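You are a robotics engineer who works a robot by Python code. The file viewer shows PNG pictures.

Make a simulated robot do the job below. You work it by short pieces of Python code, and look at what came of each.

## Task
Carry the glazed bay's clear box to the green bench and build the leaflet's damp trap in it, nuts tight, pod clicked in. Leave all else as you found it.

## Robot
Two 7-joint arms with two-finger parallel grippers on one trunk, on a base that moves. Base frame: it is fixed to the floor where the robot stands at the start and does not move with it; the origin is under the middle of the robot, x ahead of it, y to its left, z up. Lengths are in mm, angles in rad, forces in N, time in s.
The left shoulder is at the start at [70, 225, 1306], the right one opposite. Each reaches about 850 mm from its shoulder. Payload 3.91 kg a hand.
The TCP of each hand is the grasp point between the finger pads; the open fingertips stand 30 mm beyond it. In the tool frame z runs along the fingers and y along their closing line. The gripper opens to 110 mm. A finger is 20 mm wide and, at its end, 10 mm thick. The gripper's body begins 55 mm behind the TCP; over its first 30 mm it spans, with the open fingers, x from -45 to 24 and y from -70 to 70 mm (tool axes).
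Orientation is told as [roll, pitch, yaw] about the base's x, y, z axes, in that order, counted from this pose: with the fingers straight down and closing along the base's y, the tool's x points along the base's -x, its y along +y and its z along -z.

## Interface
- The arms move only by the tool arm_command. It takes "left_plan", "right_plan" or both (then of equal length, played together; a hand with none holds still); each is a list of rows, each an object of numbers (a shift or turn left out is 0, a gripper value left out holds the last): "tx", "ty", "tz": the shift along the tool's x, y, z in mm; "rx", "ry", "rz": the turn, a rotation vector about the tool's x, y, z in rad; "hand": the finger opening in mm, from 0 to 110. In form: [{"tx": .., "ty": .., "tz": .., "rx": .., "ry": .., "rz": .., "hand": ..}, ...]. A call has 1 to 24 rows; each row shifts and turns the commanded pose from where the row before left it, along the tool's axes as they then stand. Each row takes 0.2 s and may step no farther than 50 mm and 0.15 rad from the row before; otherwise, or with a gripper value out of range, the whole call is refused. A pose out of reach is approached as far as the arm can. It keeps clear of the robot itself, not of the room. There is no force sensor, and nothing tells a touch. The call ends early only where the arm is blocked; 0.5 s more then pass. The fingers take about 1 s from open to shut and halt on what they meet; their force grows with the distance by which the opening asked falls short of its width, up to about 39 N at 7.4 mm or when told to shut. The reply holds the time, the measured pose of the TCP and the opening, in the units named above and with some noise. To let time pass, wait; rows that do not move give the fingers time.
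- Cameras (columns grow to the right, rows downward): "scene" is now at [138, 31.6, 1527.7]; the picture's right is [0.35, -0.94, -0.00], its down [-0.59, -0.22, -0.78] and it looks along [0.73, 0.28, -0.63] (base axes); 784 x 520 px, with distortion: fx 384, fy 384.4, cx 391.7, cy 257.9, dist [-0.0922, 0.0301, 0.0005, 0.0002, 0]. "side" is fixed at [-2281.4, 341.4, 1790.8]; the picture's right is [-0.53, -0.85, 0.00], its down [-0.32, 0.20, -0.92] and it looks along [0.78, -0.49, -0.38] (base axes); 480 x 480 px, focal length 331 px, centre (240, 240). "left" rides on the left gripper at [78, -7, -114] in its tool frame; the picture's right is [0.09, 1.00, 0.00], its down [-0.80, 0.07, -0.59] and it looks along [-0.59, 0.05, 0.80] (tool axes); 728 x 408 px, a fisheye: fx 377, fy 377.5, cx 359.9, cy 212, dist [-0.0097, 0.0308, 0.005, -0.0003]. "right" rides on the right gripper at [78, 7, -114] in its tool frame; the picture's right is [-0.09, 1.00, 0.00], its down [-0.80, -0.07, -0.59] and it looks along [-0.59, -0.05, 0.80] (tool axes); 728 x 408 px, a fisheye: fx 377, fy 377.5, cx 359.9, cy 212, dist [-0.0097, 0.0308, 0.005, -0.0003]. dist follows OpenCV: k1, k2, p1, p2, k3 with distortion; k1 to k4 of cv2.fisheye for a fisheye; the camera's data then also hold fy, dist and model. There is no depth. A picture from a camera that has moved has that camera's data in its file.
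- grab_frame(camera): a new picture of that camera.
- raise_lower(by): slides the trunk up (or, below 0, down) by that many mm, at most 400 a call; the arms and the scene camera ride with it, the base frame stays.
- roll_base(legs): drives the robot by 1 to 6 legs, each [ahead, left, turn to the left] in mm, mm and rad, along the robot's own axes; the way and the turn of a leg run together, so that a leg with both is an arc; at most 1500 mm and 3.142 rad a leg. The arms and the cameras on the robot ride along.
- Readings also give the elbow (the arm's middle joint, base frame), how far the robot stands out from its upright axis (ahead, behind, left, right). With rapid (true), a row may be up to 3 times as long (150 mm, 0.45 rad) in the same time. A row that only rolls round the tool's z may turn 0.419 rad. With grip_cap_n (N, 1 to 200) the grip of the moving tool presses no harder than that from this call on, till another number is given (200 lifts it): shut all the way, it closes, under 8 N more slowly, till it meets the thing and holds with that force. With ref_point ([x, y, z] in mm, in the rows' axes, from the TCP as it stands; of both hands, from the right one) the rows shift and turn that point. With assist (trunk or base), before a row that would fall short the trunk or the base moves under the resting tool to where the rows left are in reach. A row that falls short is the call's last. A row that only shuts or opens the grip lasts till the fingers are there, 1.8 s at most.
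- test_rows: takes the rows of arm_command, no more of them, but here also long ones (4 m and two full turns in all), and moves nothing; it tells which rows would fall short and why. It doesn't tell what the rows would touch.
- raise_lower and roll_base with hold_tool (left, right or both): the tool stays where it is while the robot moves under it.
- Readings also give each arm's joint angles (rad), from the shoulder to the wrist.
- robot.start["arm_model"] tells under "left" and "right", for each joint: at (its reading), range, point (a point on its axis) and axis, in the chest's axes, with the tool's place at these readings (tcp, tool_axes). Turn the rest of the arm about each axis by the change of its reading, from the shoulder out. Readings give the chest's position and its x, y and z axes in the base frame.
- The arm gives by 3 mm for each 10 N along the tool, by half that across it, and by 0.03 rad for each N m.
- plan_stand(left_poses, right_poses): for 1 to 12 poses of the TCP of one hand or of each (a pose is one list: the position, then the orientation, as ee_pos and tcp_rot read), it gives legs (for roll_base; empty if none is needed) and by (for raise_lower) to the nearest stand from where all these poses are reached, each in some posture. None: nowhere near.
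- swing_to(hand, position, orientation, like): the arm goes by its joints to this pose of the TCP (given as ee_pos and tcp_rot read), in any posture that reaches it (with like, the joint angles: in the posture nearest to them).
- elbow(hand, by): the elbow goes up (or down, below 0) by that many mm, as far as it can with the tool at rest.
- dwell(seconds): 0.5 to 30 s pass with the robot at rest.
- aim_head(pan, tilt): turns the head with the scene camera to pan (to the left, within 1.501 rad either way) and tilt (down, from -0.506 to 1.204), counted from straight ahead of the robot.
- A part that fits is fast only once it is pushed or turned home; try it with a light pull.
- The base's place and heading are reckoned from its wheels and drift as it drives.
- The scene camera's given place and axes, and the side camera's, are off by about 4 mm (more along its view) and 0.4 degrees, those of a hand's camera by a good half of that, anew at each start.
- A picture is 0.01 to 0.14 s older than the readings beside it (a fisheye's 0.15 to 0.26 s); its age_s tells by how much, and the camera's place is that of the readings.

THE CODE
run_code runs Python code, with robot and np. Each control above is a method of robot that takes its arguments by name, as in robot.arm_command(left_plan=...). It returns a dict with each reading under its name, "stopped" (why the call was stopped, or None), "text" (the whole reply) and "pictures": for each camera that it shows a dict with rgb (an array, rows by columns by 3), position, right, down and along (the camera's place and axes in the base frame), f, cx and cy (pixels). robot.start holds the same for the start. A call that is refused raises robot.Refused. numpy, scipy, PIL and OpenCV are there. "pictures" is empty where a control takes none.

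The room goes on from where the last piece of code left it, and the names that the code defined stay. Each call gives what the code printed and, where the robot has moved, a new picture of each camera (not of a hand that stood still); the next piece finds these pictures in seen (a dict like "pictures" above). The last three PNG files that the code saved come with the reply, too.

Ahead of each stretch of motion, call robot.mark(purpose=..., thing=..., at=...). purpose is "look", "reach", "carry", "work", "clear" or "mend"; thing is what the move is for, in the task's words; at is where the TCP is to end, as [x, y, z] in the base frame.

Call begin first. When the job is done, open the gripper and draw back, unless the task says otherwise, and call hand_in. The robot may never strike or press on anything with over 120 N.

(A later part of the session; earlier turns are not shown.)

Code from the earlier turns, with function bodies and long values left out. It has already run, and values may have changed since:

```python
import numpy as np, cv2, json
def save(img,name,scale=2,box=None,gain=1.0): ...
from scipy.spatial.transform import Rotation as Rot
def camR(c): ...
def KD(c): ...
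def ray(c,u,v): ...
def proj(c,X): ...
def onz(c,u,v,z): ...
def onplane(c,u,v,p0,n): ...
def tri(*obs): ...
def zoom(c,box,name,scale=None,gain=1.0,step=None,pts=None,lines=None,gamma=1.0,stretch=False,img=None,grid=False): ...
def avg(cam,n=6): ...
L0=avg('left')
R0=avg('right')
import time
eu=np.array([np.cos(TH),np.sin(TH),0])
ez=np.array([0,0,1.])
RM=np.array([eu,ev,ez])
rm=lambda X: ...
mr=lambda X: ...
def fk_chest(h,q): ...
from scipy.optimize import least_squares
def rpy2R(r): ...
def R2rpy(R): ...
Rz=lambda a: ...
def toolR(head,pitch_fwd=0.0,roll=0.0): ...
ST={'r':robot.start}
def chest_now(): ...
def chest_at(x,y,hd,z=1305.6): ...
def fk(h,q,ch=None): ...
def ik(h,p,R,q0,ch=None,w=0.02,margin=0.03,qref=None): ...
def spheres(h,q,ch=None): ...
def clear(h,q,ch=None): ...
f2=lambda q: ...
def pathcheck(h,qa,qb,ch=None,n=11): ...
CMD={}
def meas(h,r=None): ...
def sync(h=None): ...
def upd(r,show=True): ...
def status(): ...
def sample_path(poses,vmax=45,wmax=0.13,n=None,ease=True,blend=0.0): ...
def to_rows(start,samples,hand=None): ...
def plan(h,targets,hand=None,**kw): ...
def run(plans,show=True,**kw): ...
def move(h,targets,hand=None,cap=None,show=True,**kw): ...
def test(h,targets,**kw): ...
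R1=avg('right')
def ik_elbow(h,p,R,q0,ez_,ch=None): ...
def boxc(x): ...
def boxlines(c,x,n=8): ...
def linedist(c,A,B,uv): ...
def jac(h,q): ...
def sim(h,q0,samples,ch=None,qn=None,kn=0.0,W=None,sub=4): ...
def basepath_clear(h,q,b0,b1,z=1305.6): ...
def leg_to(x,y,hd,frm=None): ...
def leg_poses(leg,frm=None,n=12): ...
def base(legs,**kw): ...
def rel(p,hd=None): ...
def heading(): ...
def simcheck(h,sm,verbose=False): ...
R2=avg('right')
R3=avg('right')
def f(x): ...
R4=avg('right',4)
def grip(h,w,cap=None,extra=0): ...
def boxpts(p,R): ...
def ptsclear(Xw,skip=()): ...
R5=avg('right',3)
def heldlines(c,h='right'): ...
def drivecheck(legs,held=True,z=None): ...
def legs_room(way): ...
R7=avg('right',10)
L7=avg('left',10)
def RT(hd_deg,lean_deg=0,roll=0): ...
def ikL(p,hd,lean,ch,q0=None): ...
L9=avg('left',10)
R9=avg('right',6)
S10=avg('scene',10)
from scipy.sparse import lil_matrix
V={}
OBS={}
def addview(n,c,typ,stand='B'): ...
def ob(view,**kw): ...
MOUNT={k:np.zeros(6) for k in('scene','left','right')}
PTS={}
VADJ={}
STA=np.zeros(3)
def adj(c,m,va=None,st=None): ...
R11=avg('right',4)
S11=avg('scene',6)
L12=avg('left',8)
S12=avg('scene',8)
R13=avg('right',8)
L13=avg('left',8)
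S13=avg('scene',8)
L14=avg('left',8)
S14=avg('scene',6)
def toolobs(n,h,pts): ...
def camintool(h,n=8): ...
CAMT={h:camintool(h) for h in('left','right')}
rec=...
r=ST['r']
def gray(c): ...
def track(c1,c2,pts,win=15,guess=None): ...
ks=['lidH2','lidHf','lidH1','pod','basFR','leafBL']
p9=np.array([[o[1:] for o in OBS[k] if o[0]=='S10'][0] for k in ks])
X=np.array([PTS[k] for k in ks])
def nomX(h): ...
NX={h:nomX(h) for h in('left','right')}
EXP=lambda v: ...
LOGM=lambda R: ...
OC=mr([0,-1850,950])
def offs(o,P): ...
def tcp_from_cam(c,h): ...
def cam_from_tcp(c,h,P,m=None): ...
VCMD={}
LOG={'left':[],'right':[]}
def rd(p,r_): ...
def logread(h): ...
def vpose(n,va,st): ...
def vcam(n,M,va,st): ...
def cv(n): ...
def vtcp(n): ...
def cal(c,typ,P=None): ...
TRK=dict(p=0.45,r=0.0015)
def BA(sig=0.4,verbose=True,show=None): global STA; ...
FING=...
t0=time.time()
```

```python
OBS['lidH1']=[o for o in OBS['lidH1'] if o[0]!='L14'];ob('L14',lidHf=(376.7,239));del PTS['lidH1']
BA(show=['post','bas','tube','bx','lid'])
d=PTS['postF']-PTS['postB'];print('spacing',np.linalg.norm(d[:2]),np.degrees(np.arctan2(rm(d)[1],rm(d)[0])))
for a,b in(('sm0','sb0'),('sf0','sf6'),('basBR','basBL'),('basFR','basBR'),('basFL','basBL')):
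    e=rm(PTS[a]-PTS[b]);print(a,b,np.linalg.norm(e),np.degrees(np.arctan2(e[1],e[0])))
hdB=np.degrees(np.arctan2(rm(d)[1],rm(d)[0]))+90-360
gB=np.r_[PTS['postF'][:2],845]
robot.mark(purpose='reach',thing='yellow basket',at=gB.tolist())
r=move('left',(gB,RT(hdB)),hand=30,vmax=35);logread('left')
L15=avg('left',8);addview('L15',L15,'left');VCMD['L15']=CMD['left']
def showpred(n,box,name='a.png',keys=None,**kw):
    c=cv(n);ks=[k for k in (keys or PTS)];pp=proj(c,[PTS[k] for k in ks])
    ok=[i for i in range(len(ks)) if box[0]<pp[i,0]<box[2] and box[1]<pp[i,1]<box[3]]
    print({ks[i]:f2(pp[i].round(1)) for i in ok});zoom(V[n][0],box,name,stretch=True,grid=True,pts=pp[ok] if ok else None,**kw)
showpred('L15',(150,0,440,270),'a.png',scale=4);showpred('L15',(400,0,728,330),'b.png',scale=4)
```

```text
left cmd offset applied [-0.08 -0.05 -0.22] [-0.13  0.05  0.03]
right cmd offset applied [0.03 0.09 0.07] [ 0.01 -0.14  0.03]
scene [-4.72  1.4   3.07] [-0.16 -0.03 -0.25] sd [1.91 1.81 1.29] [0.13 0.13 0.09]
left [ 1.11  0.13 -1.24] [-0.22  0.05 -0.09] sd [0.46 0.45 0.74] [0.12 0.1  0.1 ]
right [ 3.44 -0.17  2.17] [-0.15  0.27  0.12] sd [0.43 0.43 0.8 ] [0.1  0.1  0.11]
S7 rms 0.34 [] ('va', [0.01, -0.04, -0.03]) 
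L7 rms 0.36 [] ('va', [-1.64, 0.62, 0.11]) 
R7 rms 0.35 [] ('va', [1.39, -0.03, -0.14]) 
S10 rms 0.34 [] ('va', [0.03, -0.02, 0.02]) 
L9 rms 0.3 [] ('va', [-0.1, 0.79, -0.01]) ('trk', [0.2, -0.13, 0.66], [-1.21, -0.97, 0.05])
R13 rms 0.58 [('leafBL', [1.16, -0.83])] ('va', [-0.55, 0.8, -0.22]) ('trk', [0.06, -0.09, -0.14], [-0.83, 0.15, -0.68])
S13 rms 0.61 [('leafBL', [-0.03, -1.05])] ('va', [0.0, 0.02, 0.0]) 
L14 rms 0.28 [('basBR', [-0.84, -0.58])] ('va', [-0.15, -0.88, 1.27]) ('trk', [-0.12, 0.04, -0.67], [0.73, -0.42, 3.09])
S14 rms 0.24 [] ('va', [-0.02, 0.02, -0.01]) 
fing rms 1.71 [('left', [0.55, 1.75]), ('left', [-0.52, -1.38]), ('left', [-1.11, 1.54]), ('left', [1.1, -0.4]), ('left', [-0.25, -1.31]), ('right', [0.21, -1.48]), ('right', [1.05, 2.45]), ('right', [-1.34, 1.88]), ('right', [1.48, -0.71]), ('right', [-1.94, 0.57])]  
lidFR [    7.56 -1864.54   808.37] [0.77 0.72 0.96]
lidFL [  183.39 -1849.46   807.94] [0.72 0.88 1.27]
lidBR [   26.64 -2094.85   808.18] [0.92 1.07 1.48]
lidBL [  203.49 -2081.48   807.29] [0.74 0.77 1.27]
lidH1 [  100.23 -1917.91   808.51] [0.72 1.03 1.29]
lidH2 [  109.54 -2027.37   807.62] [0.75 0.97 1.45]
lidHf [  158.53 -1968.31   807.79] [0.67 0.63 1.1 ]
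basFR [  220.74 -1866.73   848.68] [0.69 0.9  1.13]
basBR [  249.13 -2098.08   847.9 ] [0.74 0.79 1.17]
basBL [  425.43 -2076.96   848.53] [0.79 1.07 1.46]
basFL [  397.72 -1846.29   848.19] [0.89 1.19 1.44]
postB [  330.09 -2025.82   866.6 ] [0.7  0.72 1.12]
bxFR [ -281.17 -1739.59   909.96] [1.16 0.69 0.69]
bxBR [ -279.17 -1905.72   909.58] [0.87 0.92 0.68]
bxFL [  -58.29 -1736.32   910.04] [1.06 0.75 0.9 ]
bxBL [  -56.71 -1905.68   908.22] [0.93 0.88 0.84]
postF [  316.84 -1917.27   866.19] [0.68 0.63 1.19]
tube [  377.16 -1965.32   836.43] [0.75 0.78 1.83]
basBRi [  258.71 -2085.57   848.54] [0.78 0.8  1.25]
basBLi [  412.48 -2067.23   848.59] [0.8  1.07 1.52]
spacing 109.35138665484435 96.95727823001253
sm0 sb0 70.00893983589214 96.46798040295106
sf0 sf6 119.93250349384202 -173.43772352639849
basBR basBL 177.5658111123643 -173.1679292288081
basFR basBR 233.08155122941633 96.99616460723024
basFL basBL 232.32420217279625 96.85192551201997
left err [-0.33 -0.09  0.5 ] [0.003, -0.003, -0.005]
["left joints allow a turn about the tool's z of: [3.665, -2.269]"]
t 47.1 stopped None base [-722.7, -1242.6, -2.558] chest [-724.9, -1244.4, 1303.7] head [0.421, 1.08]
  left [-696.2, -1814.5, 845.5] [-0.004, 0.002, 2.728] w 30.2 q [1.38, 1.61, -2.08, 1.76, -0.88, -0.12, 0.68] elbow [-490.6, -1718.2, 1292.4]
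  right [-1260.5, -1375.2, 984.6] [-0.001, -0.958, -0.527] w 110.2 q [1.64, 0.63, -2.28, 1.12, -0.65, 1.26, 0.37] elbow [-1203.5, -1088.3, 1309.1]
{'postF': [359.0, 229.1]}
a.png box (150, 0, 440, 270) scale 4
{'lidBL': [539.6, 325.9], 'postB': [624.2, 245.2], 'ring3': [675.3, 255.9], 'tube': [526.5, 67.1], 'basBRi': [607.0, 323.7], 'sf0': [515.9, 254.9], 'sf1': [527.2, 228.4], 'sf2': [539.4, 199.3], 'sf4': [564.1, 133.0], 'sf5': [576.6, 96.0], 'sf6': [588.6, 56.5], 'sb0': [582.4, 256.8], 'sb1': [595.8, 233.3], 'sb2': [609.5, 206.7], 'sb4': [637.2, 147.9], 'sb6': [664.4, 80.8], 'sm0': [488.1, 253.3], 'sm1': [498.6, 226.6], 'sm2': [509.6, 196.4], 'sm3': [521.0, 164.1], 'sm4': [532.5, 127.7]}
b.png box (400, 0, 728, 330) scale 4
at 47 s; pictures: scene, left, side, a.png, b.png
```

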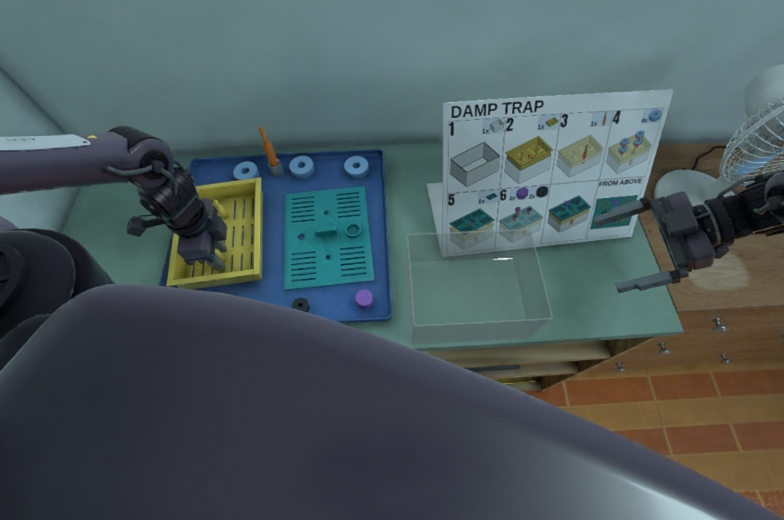

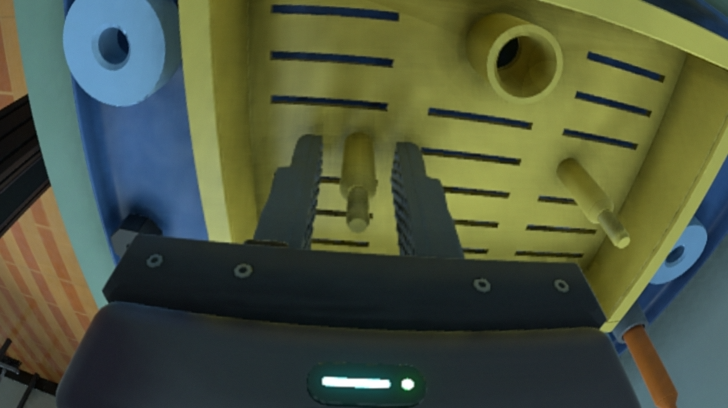

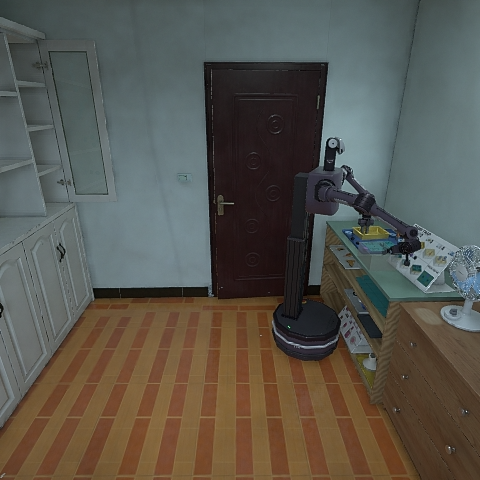

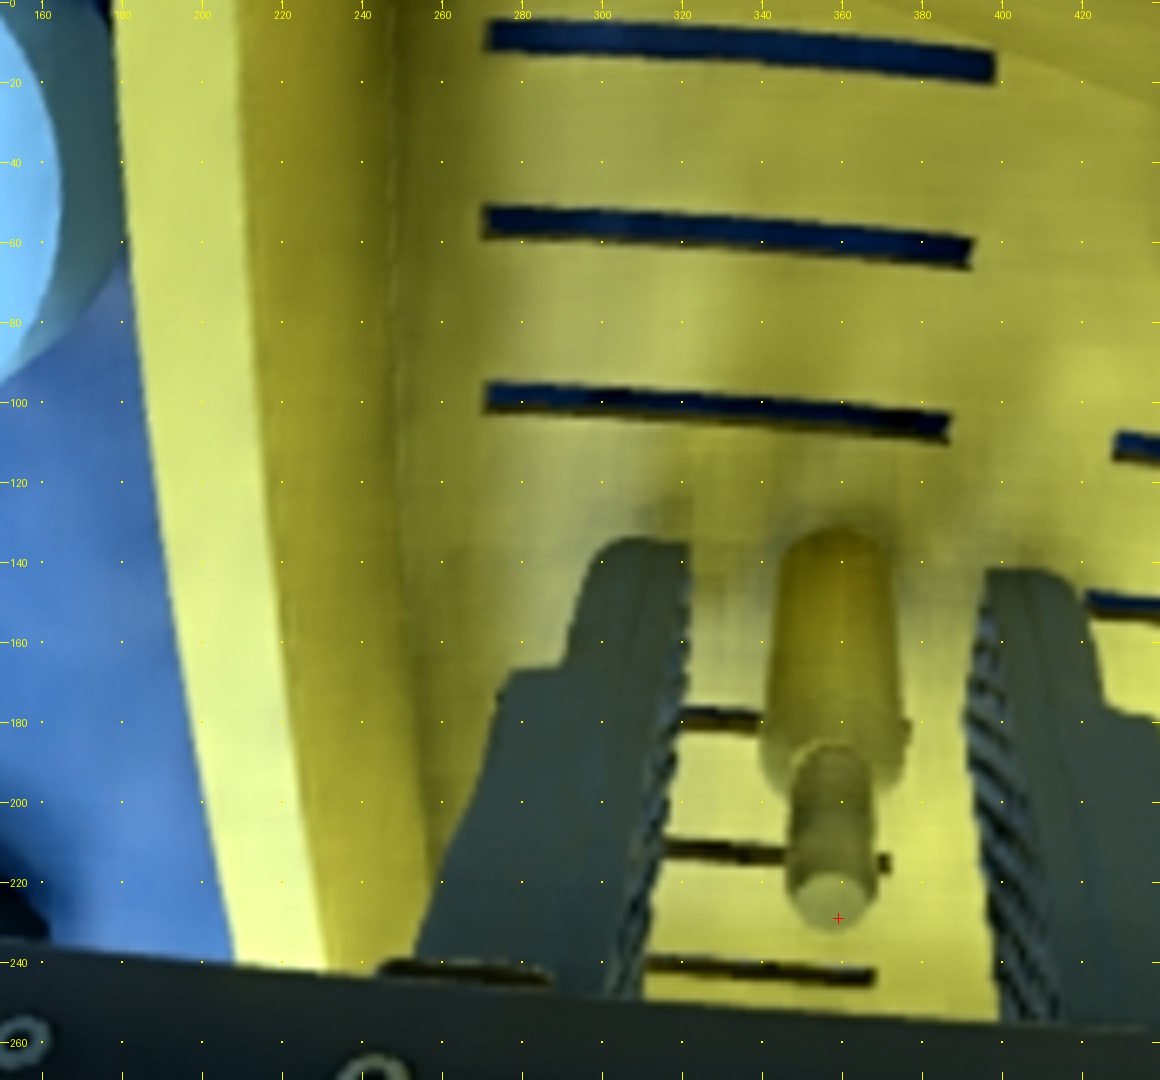

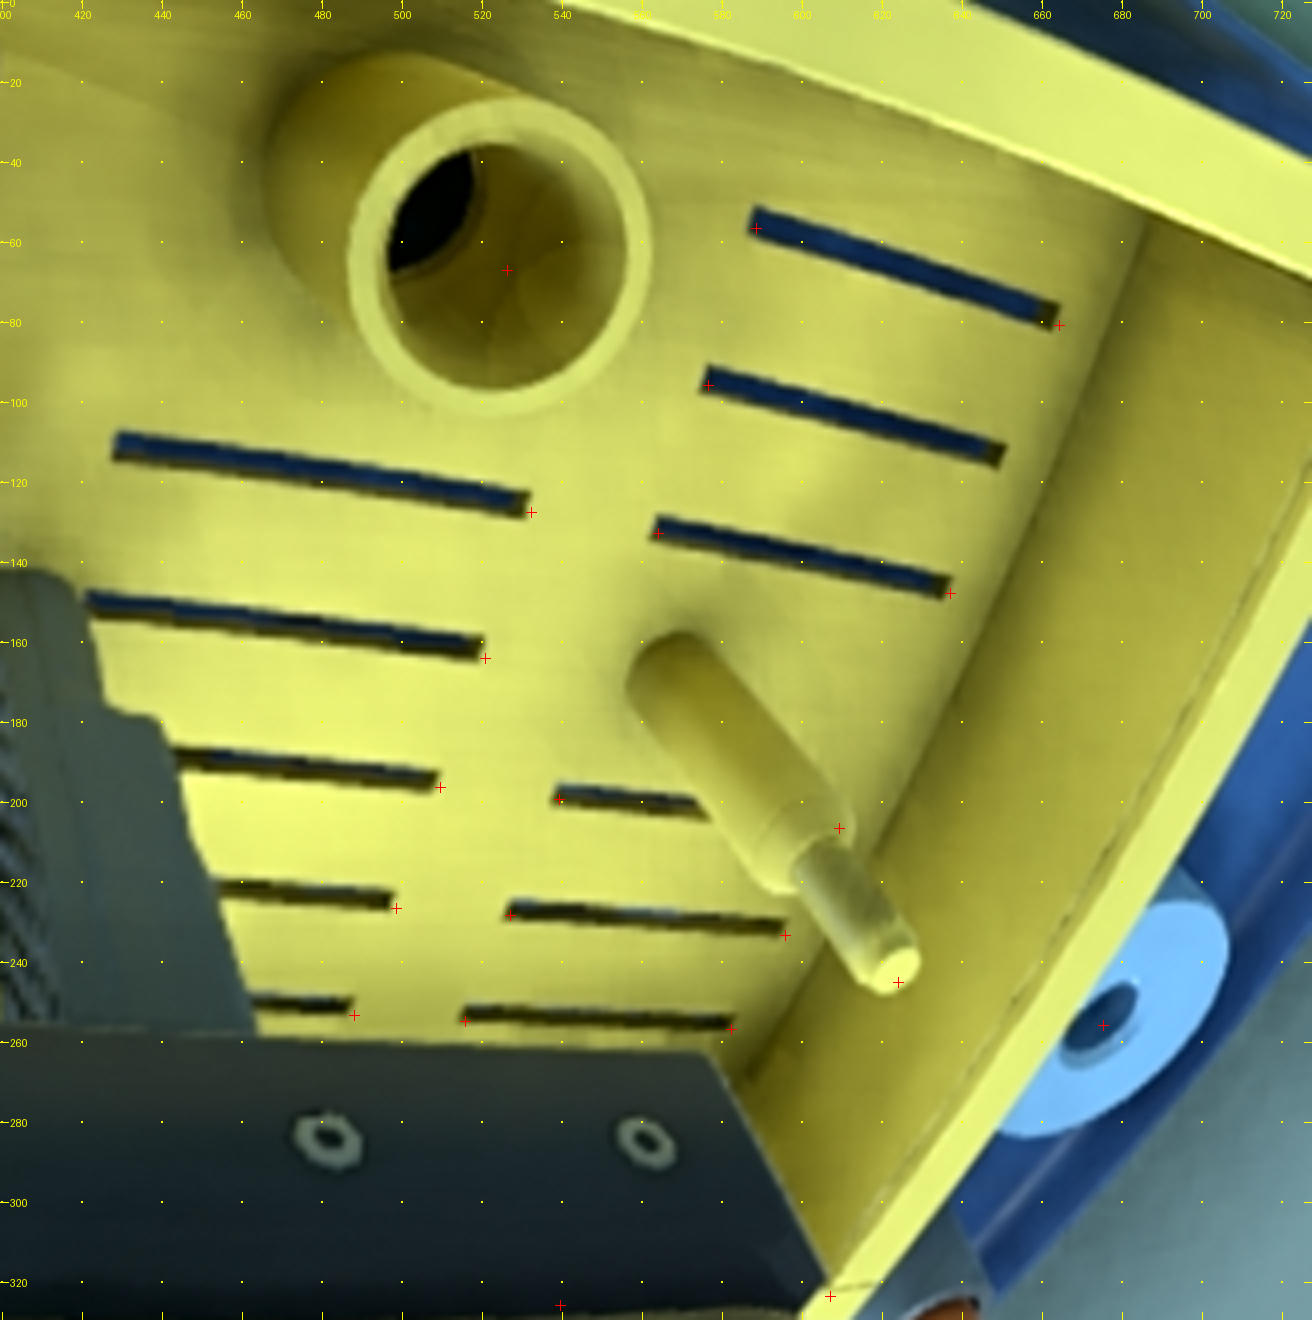

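```python
ob('L15',postF=(357.3,225),postB=(623.2,242),tube=(525.3,65),sf0=(515,252.6),sf1=(526.3,226.7),sf2=(538,198),sf4=(563,131.3),sf5=(575.3,94),sf6=(587.5,54.5),sb0=(582.6,255.2),sb1=(595.7,231.5),sb4=(636.8,146.5),sb6=(664,79),
 sm0=(487.6,251),sm1=(498,224.7),sm2=(509,195),sm3=(520.2,161.7),sm4=(531.7,125.7),ring3=(674,255),ringF=(112.5,48),basBRi=(606.5,322),
 ff4=(270.4,98.6),ff5=(270.3,54.7),ff6=(271.2,8),fb4=(387,106.6),fb5=(392.5,62.8),fb6=(398.3,16.5),mf4=(427.8,111),mf3=(420.8,150.2),fb0=(368,244))
ob('L14',ff5=(308.2,41.2),ff6=(309.5,15),fb5=(377.7,47),fb6=(380.6,20.8),mf4=(402,49.7),mf3=(398.7,74.7),fb0=(366.3,141.7))
# the slot rows counted anew: the front row seen at v=15,41 in L14 are the two outermost
print([ (k,f2(proj(cv('L15'),onz(cv('L14'),*[o[1:] for o in OBS[k] if o[0]=='L14'][0],808))[0])) for k in('ff5','ff6','fb5','fb6','mf4','mf3','fb0')])
```

```text
[('ff5', [270.96, 100.85]), ('ff6', [270.4, 56.81]), ('fb5', [388.22, 109.31]), ('fb6', [393.55, 65.08]), ('mf4', [428.92, 113.53]), ('mf3', [421.99, 153.08]), ('fb0', [369.32, 246.78])]
at 47 s; pictures: none, as the robot has not moved
```

```python
for k in('ff4','fb4'): del OBS[k]
ob('L15',ff5=(270.4,98.6),ff6=(270.3,54.7),fb5=(387,106.6),fb6=(392.5,62.8))
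BA(show=['post','bas','tube','ring'])
r=grip('left',0)
L16=avg('left',6)
robot.mark(purpose='carry',thing='yellow basket',at=mr([-114,-1822,907]).tolist())
p,R=CMD['left']
r=move('left',(p+ez*45,R),vmax=20);logread('left')
L17=avg('left',8)
bk=['postB','tube','sf1','sf2','sf4','sf5','sf6','sb4','sb6','sm1','sm2','sm3','sm4','ff5','ff6','fb5','fb6','mf4']
p15=np.array([[o[1:] for o in OBS[k] if o[0]=='L15'][0] for k in bk])
print((track(L15,L16,p15,21)-p15).T);print((track(L15,L17,p15,21)-p15).T)
```

```text
left cmd offset applied [0.21 0.16 0.49] [ 0.79 -0.76 -0.99]
right cmd offset applied [-0.02  0.14 -0.15] [ 0.13  0.11 -0.03]
scene [-3.73  1.66  2.57] [-0.17 -0.06 -0.29] sd [1.88 1.77 1.27] [0.13 0.13 0.08]
left [ 1.3   0.26 -1.51] [-0.19 -0.   -0.16] sd [0.44 0.42 0.73] [0.1  0.1  0.09]
right [3.53 0.03 1.94] [-0.07  0.25  0.07] sd [0.43 0.42 0.8 ] [0.1  0.09 0.11]
S7 rms 0.35 [] ('va', [0.01, -0.05, -0.02]) 
L7 rms 0.38 [] ('va', [-1.42, 0.75, -0.11]) 
R7 rms 0.36 [] ('va', [1.12, 0.03, -0.11]) 
S10 rms 0.34 [] ('va', [0.03, -0.01, 0.02]) 
L9 rms 0.3 [] ('va', [-0.17, 0.72, 0.12]) ('trk', [0.11, -0.23, 0.35], [-1.71, -0.43, 0.55])
R13 rms 0.6 [('leafBL', [1.29, -0.81])] ('va', [-0.57, 1.01, -0.36]) ('trk', [0.05, -0.03, -0.19], [-0.61, 0.32, -0.64])
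S13 rms 0.6 [('leafBL', [0.02, -1.0])] ('va', [-0.0, 0.01, -0.0]) 
L14 rms 0.33 [('basBR', [-0.88, -0.54])] ('va', [0.09, -1.31, 0.56]) ('trk', [0.15, -0.3, -1.89], [-0.35, -0.06, 4.51])
S14 rms 0.23 [] ('va', [-0.02, 0.03, -0.01]) 
L15 rms 0.17 [] ('va', [-0.4, -0.45, -0.45]) ('trk', [-0.12, 0.48, 1.48], [2.42, -0.23, -1.99])
fing rms 1.78 [('left', [0.76, -0.84]), ('left', [0.71, 1.64]), ('left', [-0.74, -1.22]), ('left', [-1.32, 1.66]), ('left', [1.12, -0.37]), ('left', [-0.4, -1.21]), ('right', [0.38, -1.52]), ('right', [1.15, 2.38]), ('right', [-1.56, 2.04]), ('right', [1.52, -0.67]), ('right', [-2.05, 0.71])]  
ringF [  352.99 -1803.64   820.56] [0.58 0.68 0.91]
ring1 [   44.13 -2145.55   821.28] [0.93 1.23 1.49]
ring2 [  170.4  -2152.02   820.71] [0.83 1.92 1.83]
basFR [  220.74 -1866.75   847.4 ] [0.63 0.86 1.04]
basBR [  249.51 -2098.8    846.45] [0.68 0.7  1.03]
basBL [  426.4  -2077.72   846.9 ] [0.7  0.95 1.3 ]
basFL [  398.4  -1846.34   846.5 ] [0.81 1.13 1.32]
postB [  330.72 -2026.46   864.95] [0.63 0.59 0.93]
ring3 [  299.72 -2142.32   819.74] [0.78 0.79 1.16]
postF [  317.18 -1917.33   864.44] [0.61 0.52 0.92]
tube [  377.76 -1965.57   835.29] [0.65 0.65 1.33]
basBRi [  259.12 -2086.39   846.92] [0.72 0.62 1.03]
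basBLi [  413.35 -2067.85   847.17] [0.71 0.97 1.39]
left width 13.3 stopped None [-696.2, -1813.8, 847.4] [-0.004, 0.0, 2.728]
left err [1.8 1.6 0.9] [0.005, -0.003, -0.005]
["left joints allow a turn about the tool's z of: [3.665, -2.269]"]
t 49.0 stopped None base [-722.7, -1242.6, -2.558] chest [-724.7, -1244.5, 1303.7] head [0.421, 1.08]
  left [-694.0, -1812.8, 891.4] [-0.007, 0.001, 2.727] w 13.0 q [1.43, 1.71, -1.97, 1.85, -1.05, -0.12, 0.68] elbow [-473.0, -1702.6, 1299.9]
  right [-1260.5, -1375.2, 984.7] [-0.001, -0.958, -0.527] w 110.2 q [1.64, 0.63, -2.28, 1.12, -0.65, 1.26, 0.37] elbow [-1203.5, -1088.3, 1309.1]
[[ 0.54  0.11  0.09  0.42  0.42  0.17  0.56  0.43  0.6  -0.01 -0.02  0.13  0.38 -1.16 -0.95 -0.34 -0.27 -0.33]
 [ 0.7  -0.01  0.26  0.33  0.13 -0.06 -0.09  0.21  0.02  0.44  0.33  0.27  0.07 -0.09 -0.1   0.1  -0.17 -0.12]]
[[  0.42 -70.31   0.09  -0.05   0.11   0.35   0.6   -0.27  -0.36  -0.13  -0.24  -0.07  -0.13   0.99   2.12  -1.14  -0.97   0.16]
 [  0.24 -84.05   0.09   0.05  -0.07  -0.1   -0.4   -0.03  -0.21   0.33   0.28  -0.02  -0.2    0.81   0.49   0.1   -0.24  -0.19]]
at 49 s; pictures: scene, left, side
```

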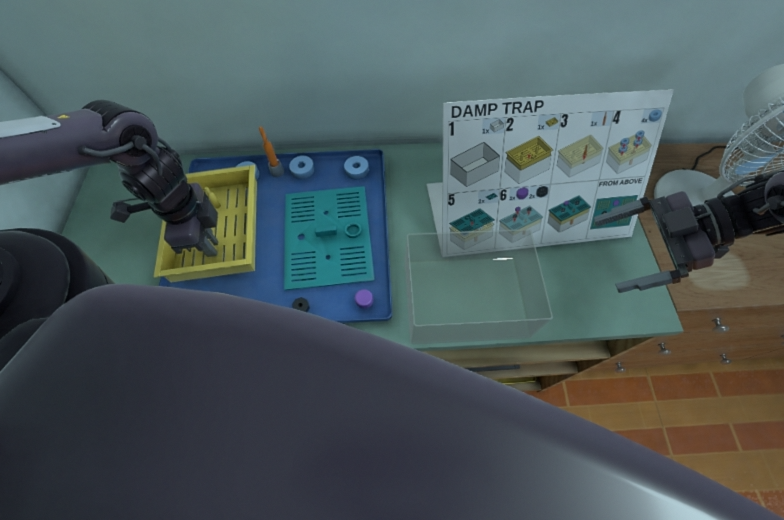

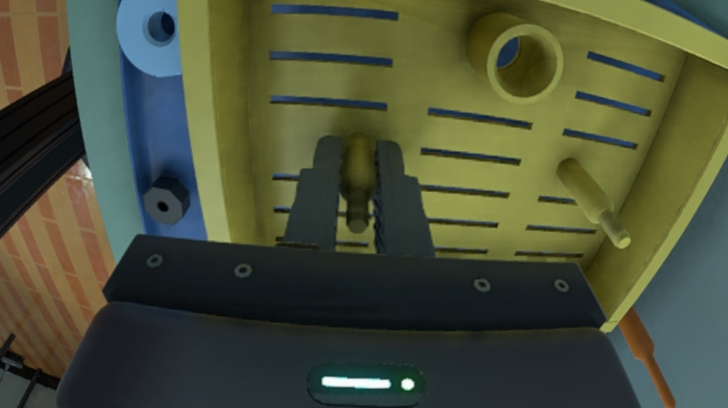

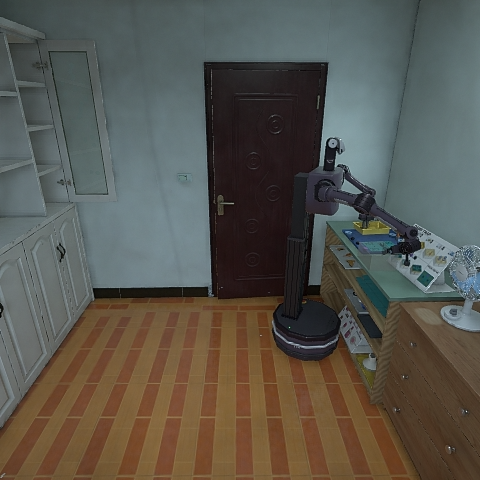

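```python
TRK.update(p=1.0,r=0.003);BA(verbose=False)
Pg=vtcp('L15');inh=lambda X,P=Pg:P[1].T@(np.array(X)-P[0])
BASK={k:inh(PTS[k]) for k in PTS if k[:2] in('sf','sb','sm','ff','fb','mf') or k.startswith(('bas','post','tube'))}
for k in('postF','postB','tube','basFR','basFL','basBR','basBL'): print(k,BASK[k])
bc=np.mean([PTS[k] for k in('bxFR','bxFL','bxBR','bxBL')],0);print(rm(bc))
Rt=RT(-270+0.6);cb=(BASK['postF']+BASK['postB'])/2
tp=bc-Rt@cb;tp[2]=965;print(rm(tp))
p,R=CMD['left']
pl=plan('left',[(p+ez*55-eu*25,Rz(-0.1)@R),(mr([60,-1850,985]),RT(-240)),(tp,Rt)],vmax=42,wmax=0.13,blend=1)
simcheck('left',pl[1]);print(len(pl[0]),robot.test_rows(left_plan=pl[0])['text'])
robot.mark(purpose='carry',thing='yellow basket',at=(tp-ez*57).tolist())
r=run({'left':pl});logread('left')
L18=avg('left',6);S18=avg('scene',8);R18=avg('right',8)
```

```text
left cmd offset applied [ 0.24  0.35 -0.04] [ 0.35 -0.46 -0.72]
right cmd offset applied [ 0.06 -0.05 -0.1 ] [0.09 0.5  0.35]
scene [-3.77  1.39  2.75] [-0.18 -0.09 -0.32] sd [1.92 1.79 1.31] [0.13 0.13 0.09]
left [ 1.33  0.19 -1.54] [-0.2  -0.01 -0.19] sd [0.45 0.44 0.75] [0.11 0.11 0.1 ]
right [ 3.35 -0.04  2.11] [-0.1   0.31  0.08] sd [0.45 0.43 0.81] [0.1  0.1  0.11]
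S7 rms 0.34 [] ('va', [0.0, -0.04, -0.02]) 
L7 rms 0.39 [] ('va', [-1.32, 0.73, -0.09]) 
R7 rms 0.35 [] ('va', [1.19, -0.02, -0.19]) 
S10 rms 0.33 [] ('va', [0.03, -0.02, 0.03]) 
L9 rms 0.28 [] ('va', [0.11, 0.64, 0.3]) ('trk', [0.28, -0.59, 0.58], [-2.24, -0.3, 1.67])
R13 rms 0.59 [('leafBL', [1.34, -0.75])] ('va', [-0.43, 0.73, -0.53]) ('trk', [0.19, -0.14, -0.44], [-1.37, -0.01, -1.28])
S13 rms 0.61 [('leafBL', [0.03, -1.02])] ('va', [-0.0, 0.02, -0.01]) 
L14 rms 0.32 [] ('va', [0.12, -1.1, 0.49]) ('trk', [0.11, -0.27, -1.95], [-0.8, 0.67, 5.56])
S14 rms 0.23 [] ('va', [-0.02, 0.02, -0.01]) 
L15 rms 0.16 [] ('va', [-0.36, -0.25, -0.05]) ('trk', [-0.21, 0.47, 1.89], [3.16, 0.09, -1.62])
fing rms 1.75 [('left', [0.8, -0.81]), ('left', [0.73, 1.66]), ('left', [-0.75, -1.09]), ('left', [-1.34, 1.78]), ('left', [1.15, -0.3]), ('left', [-0.39, -1.11]), ('right', [0.24, -1.57]), ('right', [1.03, 2.38]), ('right', [-1.45, 1.99]), ('right', [1.5, -0.73]), ('right', [-1.96, 0.63])]  
postF [  0.72   0.45 -17.58]
postB [  1.39 110.14 -18.53]
tube [55.16 55.4  11.11]
basFR [-89.   -60.99  -0.03]
basFL [ 89.64 -60.48   0.65]
basBR [-87.63 172.56  -0.16]
basBL [ 90.18 172.08  -0.94]
[ -169.29 -1821.83   909.04]
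[ -114.01 -1820.19   965.  ]
left sim end [1.52, 0.45, -1.77, 1.87, -1.38, -0.11, 0.31] miss 0.0 clear (74, 'bench', 26) elbow [ -824.7  -1714.6   1286.21]
16 every row is in reach
left err [ 0.74 -1.76 -0.5 ] [-0.005, 0.001, 0.003]
["left joints allow a turn about the tool's z of: [3.665, -2.618]"]
t 53.4 stopped None base [-722.7, -1242.6, -2.558] chest [-727.3, -1243.2, 1302.5] head [0.421, 1.08]
  left [-1017.8, -1514.6, 964.5] [-0.002, 0.005, 1.054] w 13.0 q [1.66, 0.44, -1.92, 1.92, -1.25, -0.03, 0.37] elbow [-829.1, -1711.2, 1320.5]
  right [-1262.7, -1372.5, 983.4] [-0.004, -0.96, -0.527] w 110.2 q [1.64, 0.64, -2.27, 1.14, -0.66, 1.25, 0.36] elbow [-1207.1, -1087.7, 1306.8]
at 53 s; pictures: scene, left, side
```

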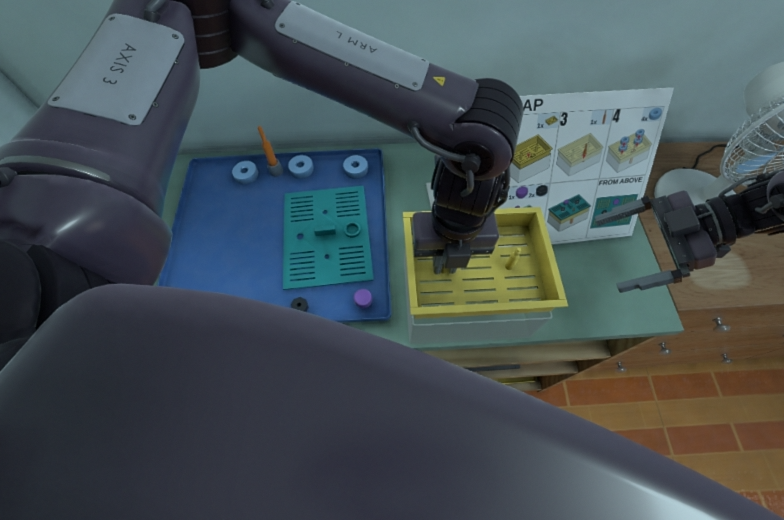

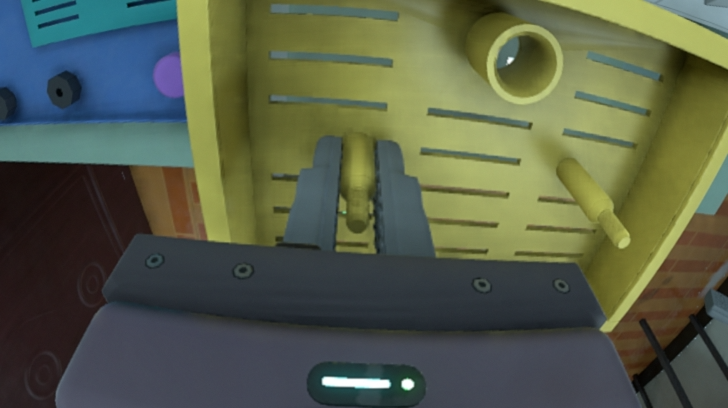

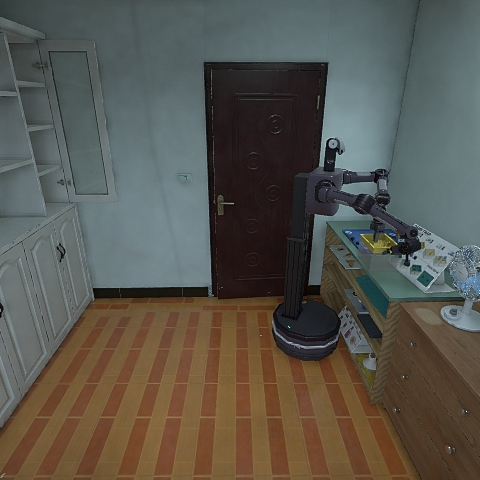

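```python
print((track(L15,L18,p15,21)-p15).T)
zoom(R18,(210,60,500,260),'a.png',stretch=True,scale=5,grid=True)
zoom(S18,(390,195,580,355),'b.png',stretch=True,scale=7,grid=True)
zoom(L18,(0,0,220,180),'c.png',stretch=True,scale=5,grid=True)
```

```text
[[   0.58  -30.76    1.14    1.71   54.3    63.55   82.56   -8.89  -24.18   -0.85   -0.84   -1.29   -0.6    91.35   74.59 -133.5  -129.99   14.28]
 [  -0.81  -55.22   -0.08    0.45   10.67   16.79   34.65   -1.98   -8.18    0.39    0.28   -0.03    0.21    5.81    3.94  -11.03    0.17    1.82]]
a.png box (210, 60, 500, 260) scale 5
b.png box (390, 195, 580, 355) scale 7
c.png box (0, 0, 220, 180) scale 5
at 53 s; pictures: a.png, b.png, c.png
```

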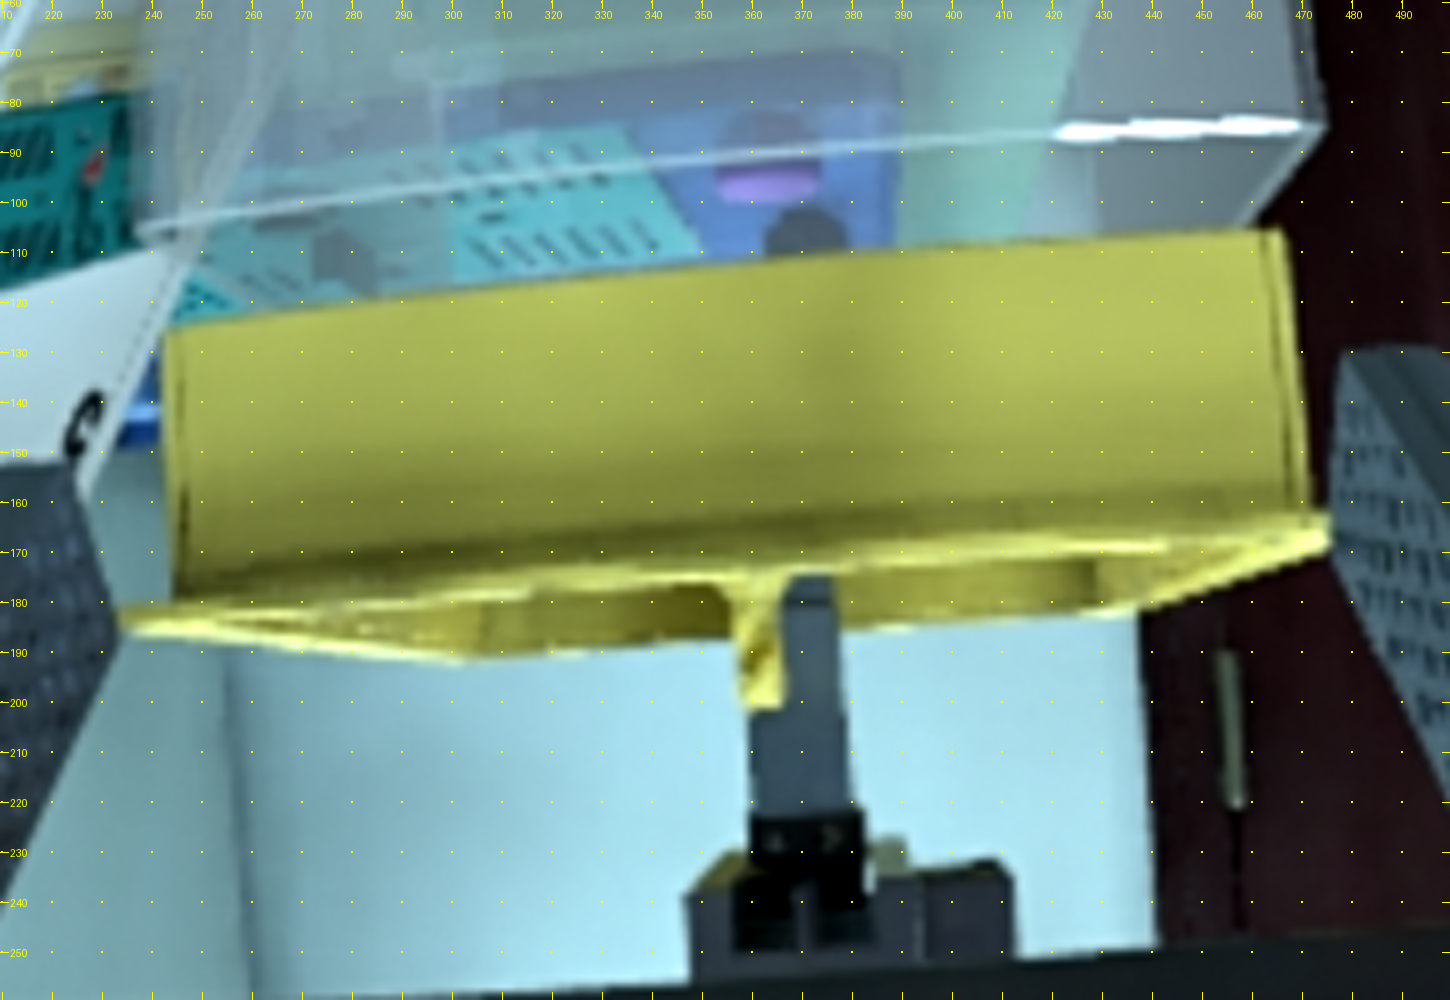

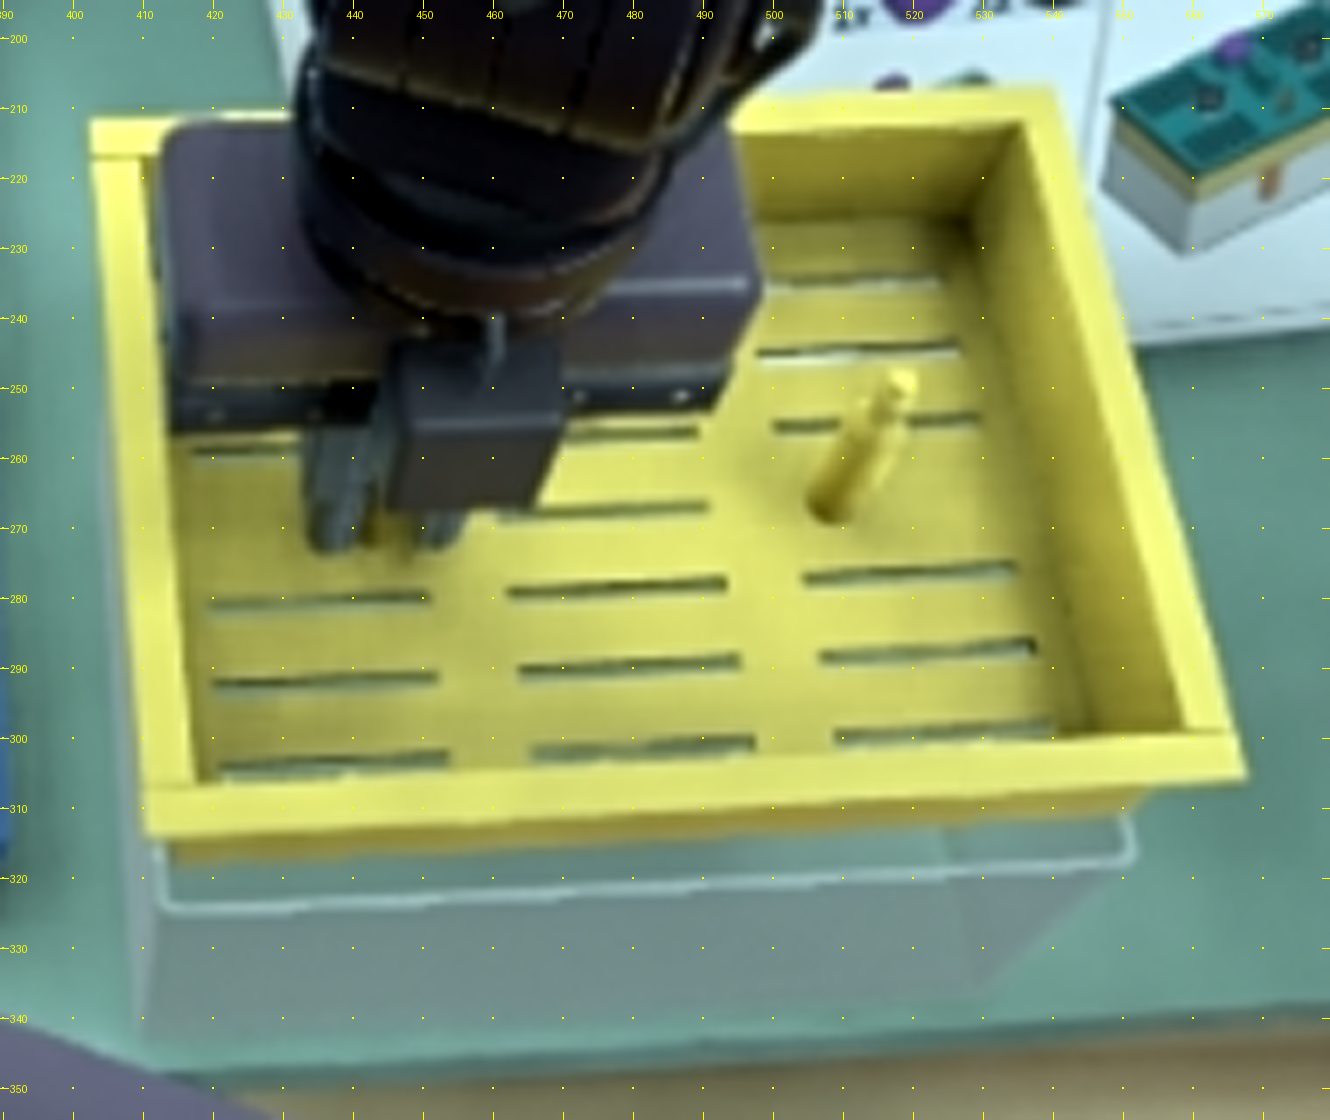

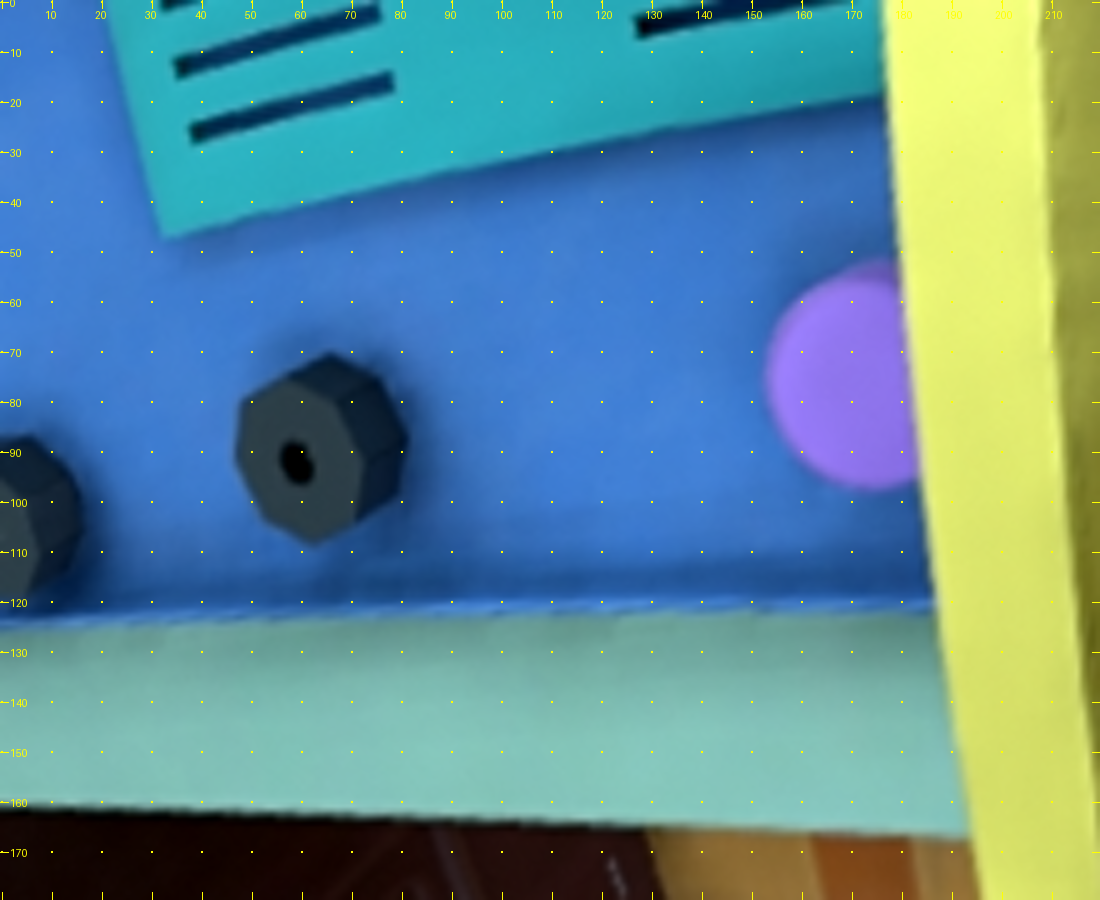

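```python
addview('R18',R18,'right');VCMD['R18']=CMD['right'];addview('S18',S18,'scene');addview('L18',L18,'left');VCMD['L18']=CMD['left']
ob('R18',bxFR=(473,85),bxBR=(238,105.7),lidFR=(332.7,84.7),pod=(363.5,97.3))
ob('S18',bxFL=(412.7,324.2),bxFR=(551.3,317.3))
ks=['lidH2','lidHf','lidH1','pod','leafBL','lidFR','lidFL','lidBL','lidBR','ring1','ring2','ring3','nut1']
ks=[k for k in ks if any(o[0]=='S14' for o in OBS[k])]
p14=np.array([[o[1:] for o in OBS[k] if o[0]=='S14'][0] for k in ks]);q=track(S14,S18,p14,11,proj(cv('S18'),[PTS[k] for k in ks]))
ob('S18',**{k:tuple(map(float,x)) for k,x in zip(ks,q) if k!='ring3'})
ob('L18',lidFL=(32,47.3),nut1=(59,92.2),pod=(173,76))
BA(show=['bx'])
def basket(x,Lb=213,Wb=159,Hb=42):
    R=EXP(x[3:6])@RM.T;c=mr(x[:3]);P_=lambda a,b,z:c+R@np.array([a,b,z]);D={}
    for n,su,sv in(('FL',1,1),('FR',-1,1),('BL',1,-1),('BR',-1,-1)):
        D['o'+n]=P_(su*116.3,sv*89.15,0);D['i'+n]=P_(su*104.7,sv*77.5,0);D['b'+n]=P_(su*Lb/2,sv*Wb/2,-Hb)
    D['pR']=P_(-54.85,0,18);D['pL']=P_(54.85,0,18);D['tube']=P_(0,-54.3,-11.5);return D
ob_=[('S18','oFL',410.2,314.3),('S18','oFR',567.8,305.7),('S18','oBL',402.3,211.7),('S18','oBR',540,207),('S18','iFL',417.5,306.6),('S18','iFR',558.7,299),('S18','iBR',535.5,212),('S18','pR',518.4,249),('S18','bFL',414.3,318.3),
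('R18','bFR',466.3,105.3),('R18','bBR',242.3,125.7),('R18','pR',362.4,201),('R18','oBL',302,192)]
def f(x):
    D=basket(x,*x[6:9]);r=[proj(cv(n),D[k])[0]-(u,v) for n,k,u,v in ob_]
    return np.r_[np.concatenate(r),linedist(cv('S18'),D['bFL'],D['bFR'],(545,311)),(x[6]-x[7]-54.3)/0.5,(x[8]-42.5)/1]
s=least_squares(f,[-169,-1821,965,0,0,0,213,159,42],x_scale=[1,1,1,.01,.01,.01,1,1,1]);print(s.x[:3],s.x[3:6]*1000,s.x[6:],s.fun.round(1))
D=basket(s.x,*s.x[6:9])
for n in('FL','FR','BL','BR'): print(n,rm(D['b'+n]),rm(PTS['bx'+n]),rm(D['b'+n]-PTS['bx'+n]))
P_=vtcp('L18');print('by hand',rm(P_[0]+P_[1]@cb),rm(P_[0]+P_[1]@BASK['postB']),rm(P_[0]+P_[1]@BASK['postF']))
```

```text
left cmd offset applied [ 0.14 -0.33  0.03] [-0.44  0.05  0.45]
right cmd offset applied [-0.3   0.05 -0.04] [-0.25 -0.06 -0.29]
scene [-3.36  0.96  2.53] [-0.21 -0.11 -0.3 ] sd [1.79 1.7  1.22] [0.13 0.13 0.08]
left [ 1.22  0.17 -1.92] [-0.24 -0.01 -0.14] sd [0.43 0.44 0.71] [0.11 0.09 0.08]
right [ 3.3  -0.02  2.01] [-0.08  0.31  0.09] sd [0.43 0.41 0.8 ] [0.09 0.09 0.11]
S7 rms 0.33 [] ('va', [-0.0, -0.05, 0.01]) 
L7 rms 0.39 [] ('va', [-1.12, 0.82, -0.02]) 
R7 rms 0.38 [] ('va', [1.17, 0.01, 0.11]) 
S10 rms 0.32 [] ('va', [0.04, -0.04, 0.05]) 
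L9 rms 0.28 [] ('va', [0.17, 0.64, 0.42]) ('trk', [0.15, -0.34, 0.64], [-1.77, -0.21, 1.57])
R13 rms 0.68 [('leafBL', [1.5, -0.73])] ('va', [-0.75, 0.84, -0.28]) ('trk', [0.11, -0.18, -0.07], [-1.91, -0.38, -0.96])
S13 rms 0.57 [('leafBL', [0.02, -1.03])] ('va', [-0.01, 0.01, 0.01]) 
L14 rms 0.32 [] ('va', [0.18, -1.17, 0.76]) ('trk', [-0.08, -0.12, -1.78], [-0.1, 0.67, 5.13])
S14 rms 0.23 [] ('va', [0.0, 0.0, 0.02]) 
L15 rms 0.16 [] ('va', [-0.41, -0.29, 0.18]) ('trk', [-0.5, 0.69, 2.01], [3.57, 0.06, -2.02])
R18 rms 0.25 [] ('va', [0.69, -0.45, -0.9]) ('trk', [-0.52, 0.31, -0.63], [-0.75, 0.28, -1.63])
S18 rms 0.53 [('lidBR', [-0.76, 0.89])] ('va', [-0.02, 0.06, -0.09]) 
L18 rms 0.3 [] ('va', [-0.46, 0.13, -1.0]) ('trk', [1.23, -0.75, 0.55], [0.4, -0.83, 1.54])
fing rms 1.83 [('left', [1.25, -0.75]), ('left', [1.19, 1.63]), ('left', [-0.81, -1.25]), ('left', [-1.36, 1.53]), ('left', [1.47, -0.3]), ('left', [-0.28, -1.19]), ('right', [0.37, -1.44]), ('right', [1.14, 2.49]), ('right', [-1.46, 2.07]), ('right', [1.6, -0.61]), ('right', [-1.92, 0.75])]  
bxFR [ -281.96 -1739.69   909.73] [0.94 0.59 0.62]
bxBR [ -279.6  -1905.9    909.67] [0.79 0.85 0.62]
bxFL [  -58.93 -1736.52   909.72] [0.82 0.62 0.81]
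bxBL [  -57.1  -1905.67   908.09] [0.85 0.81 0.78]
[ -167.07 -1823.38   966.56] [-0.29 -3.73 19.76] [214.99 160.65  42.96] [ 0.2  0.9  0.   0.7 -0.1  0.1  0.  -0.4  0.3  0.6 -0.4  0.5 -0.5  0.5  0.3  0.3  0.1  0.5 -0.5  0.9 -0.4 -0.3 -0.3  0.  -1.4  0.7  0.5  0.1  0.5]
FL [  -61.04 -1740.88   924.09] [  -58.93 -1736.52   909.72] [-2.12 -4.36 14.37]
FR [ -275.99 -1745.12   923.36] [ -281.96 -1739.69   909.73] [ 5.98 -5.44 13.64]
BL [  -57.87 -1901.5    923.83] [  -57.1  -1905.67   908.09] [-0.76  4.17 15.74]
BR [ -272.81 -1905.75   923.11] [ -279.6  -1905.9    909.67] [ 6.79  0.15 13.43]
by hand [ -167.59 -1822.22   983.56] [ -222.43 -1823.24   983.99] [ -112.75 -1821.2    983.12]
at 53 s; pictures: none, as the robot has not moved
```

```python
def corr(P,d_room,dyaw=0,about=None):
    p,R=P;about=p if about is None else about
    return (Rz(dyaw)@(p-about)+about+mr(d_room),Rz(dyaw)@R)
P0=CMD['left'];P1=corr(P0,[-2.1,1.0,-7],-0.007,mr([-167,-1823,960]));P2=(P1[0]-ez*16,P1[1])
sm=sample_path([P0,P1],n=2,ease=False)+sample_path([P1,P2],n=3,ease=False)
r=run({'left':(to_rows(P0,sm),sm)})
R19=avg('right',5);S19=avg('scene',5)
zoom(R19,(210,40,500,220),'a.png',stretch=True,scale=5,grid=True)
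zoom(S19,(390,195,580,355),'b.png',stretch=True,scale=7,grid=True)
```

```text
left err [ 0.71 -0.3   0.31] [-0.003, -0.002, 0.001]
["left joints allow a turn about the tool's z of: [3.665, -2.618]"]
t 54.9 stopped None base [-722.7, -1242.6, -2.558] chest [-727.6, -1243.1, 1302.5] head [0.421, 1.08]
  left [-1019.2, -1511.9, 942.3] [-0.003, 0.002, 1.046] w 13.0 q [1.62, 0.41, -1.94, 1.88, -1.22, -0.07, 0.34] elbow [-835.5, -1705.9, 1309.2]
  right [-1262.9, -1372.4, 983.4] [-0.004, -0.96, -0.527] w 110.2 q [1.64, 0.64, -2.27, 1.14, -0.66, 1.25, 0.36] elbow [-1207.1, -1087.7, 1306.8]
a.png box (210, 40, 500, 220) scale 5
b.png box (390, 195, 580, 355) scale 7
at 55 s; pictures: scene, left, side, a.png, b.png
```

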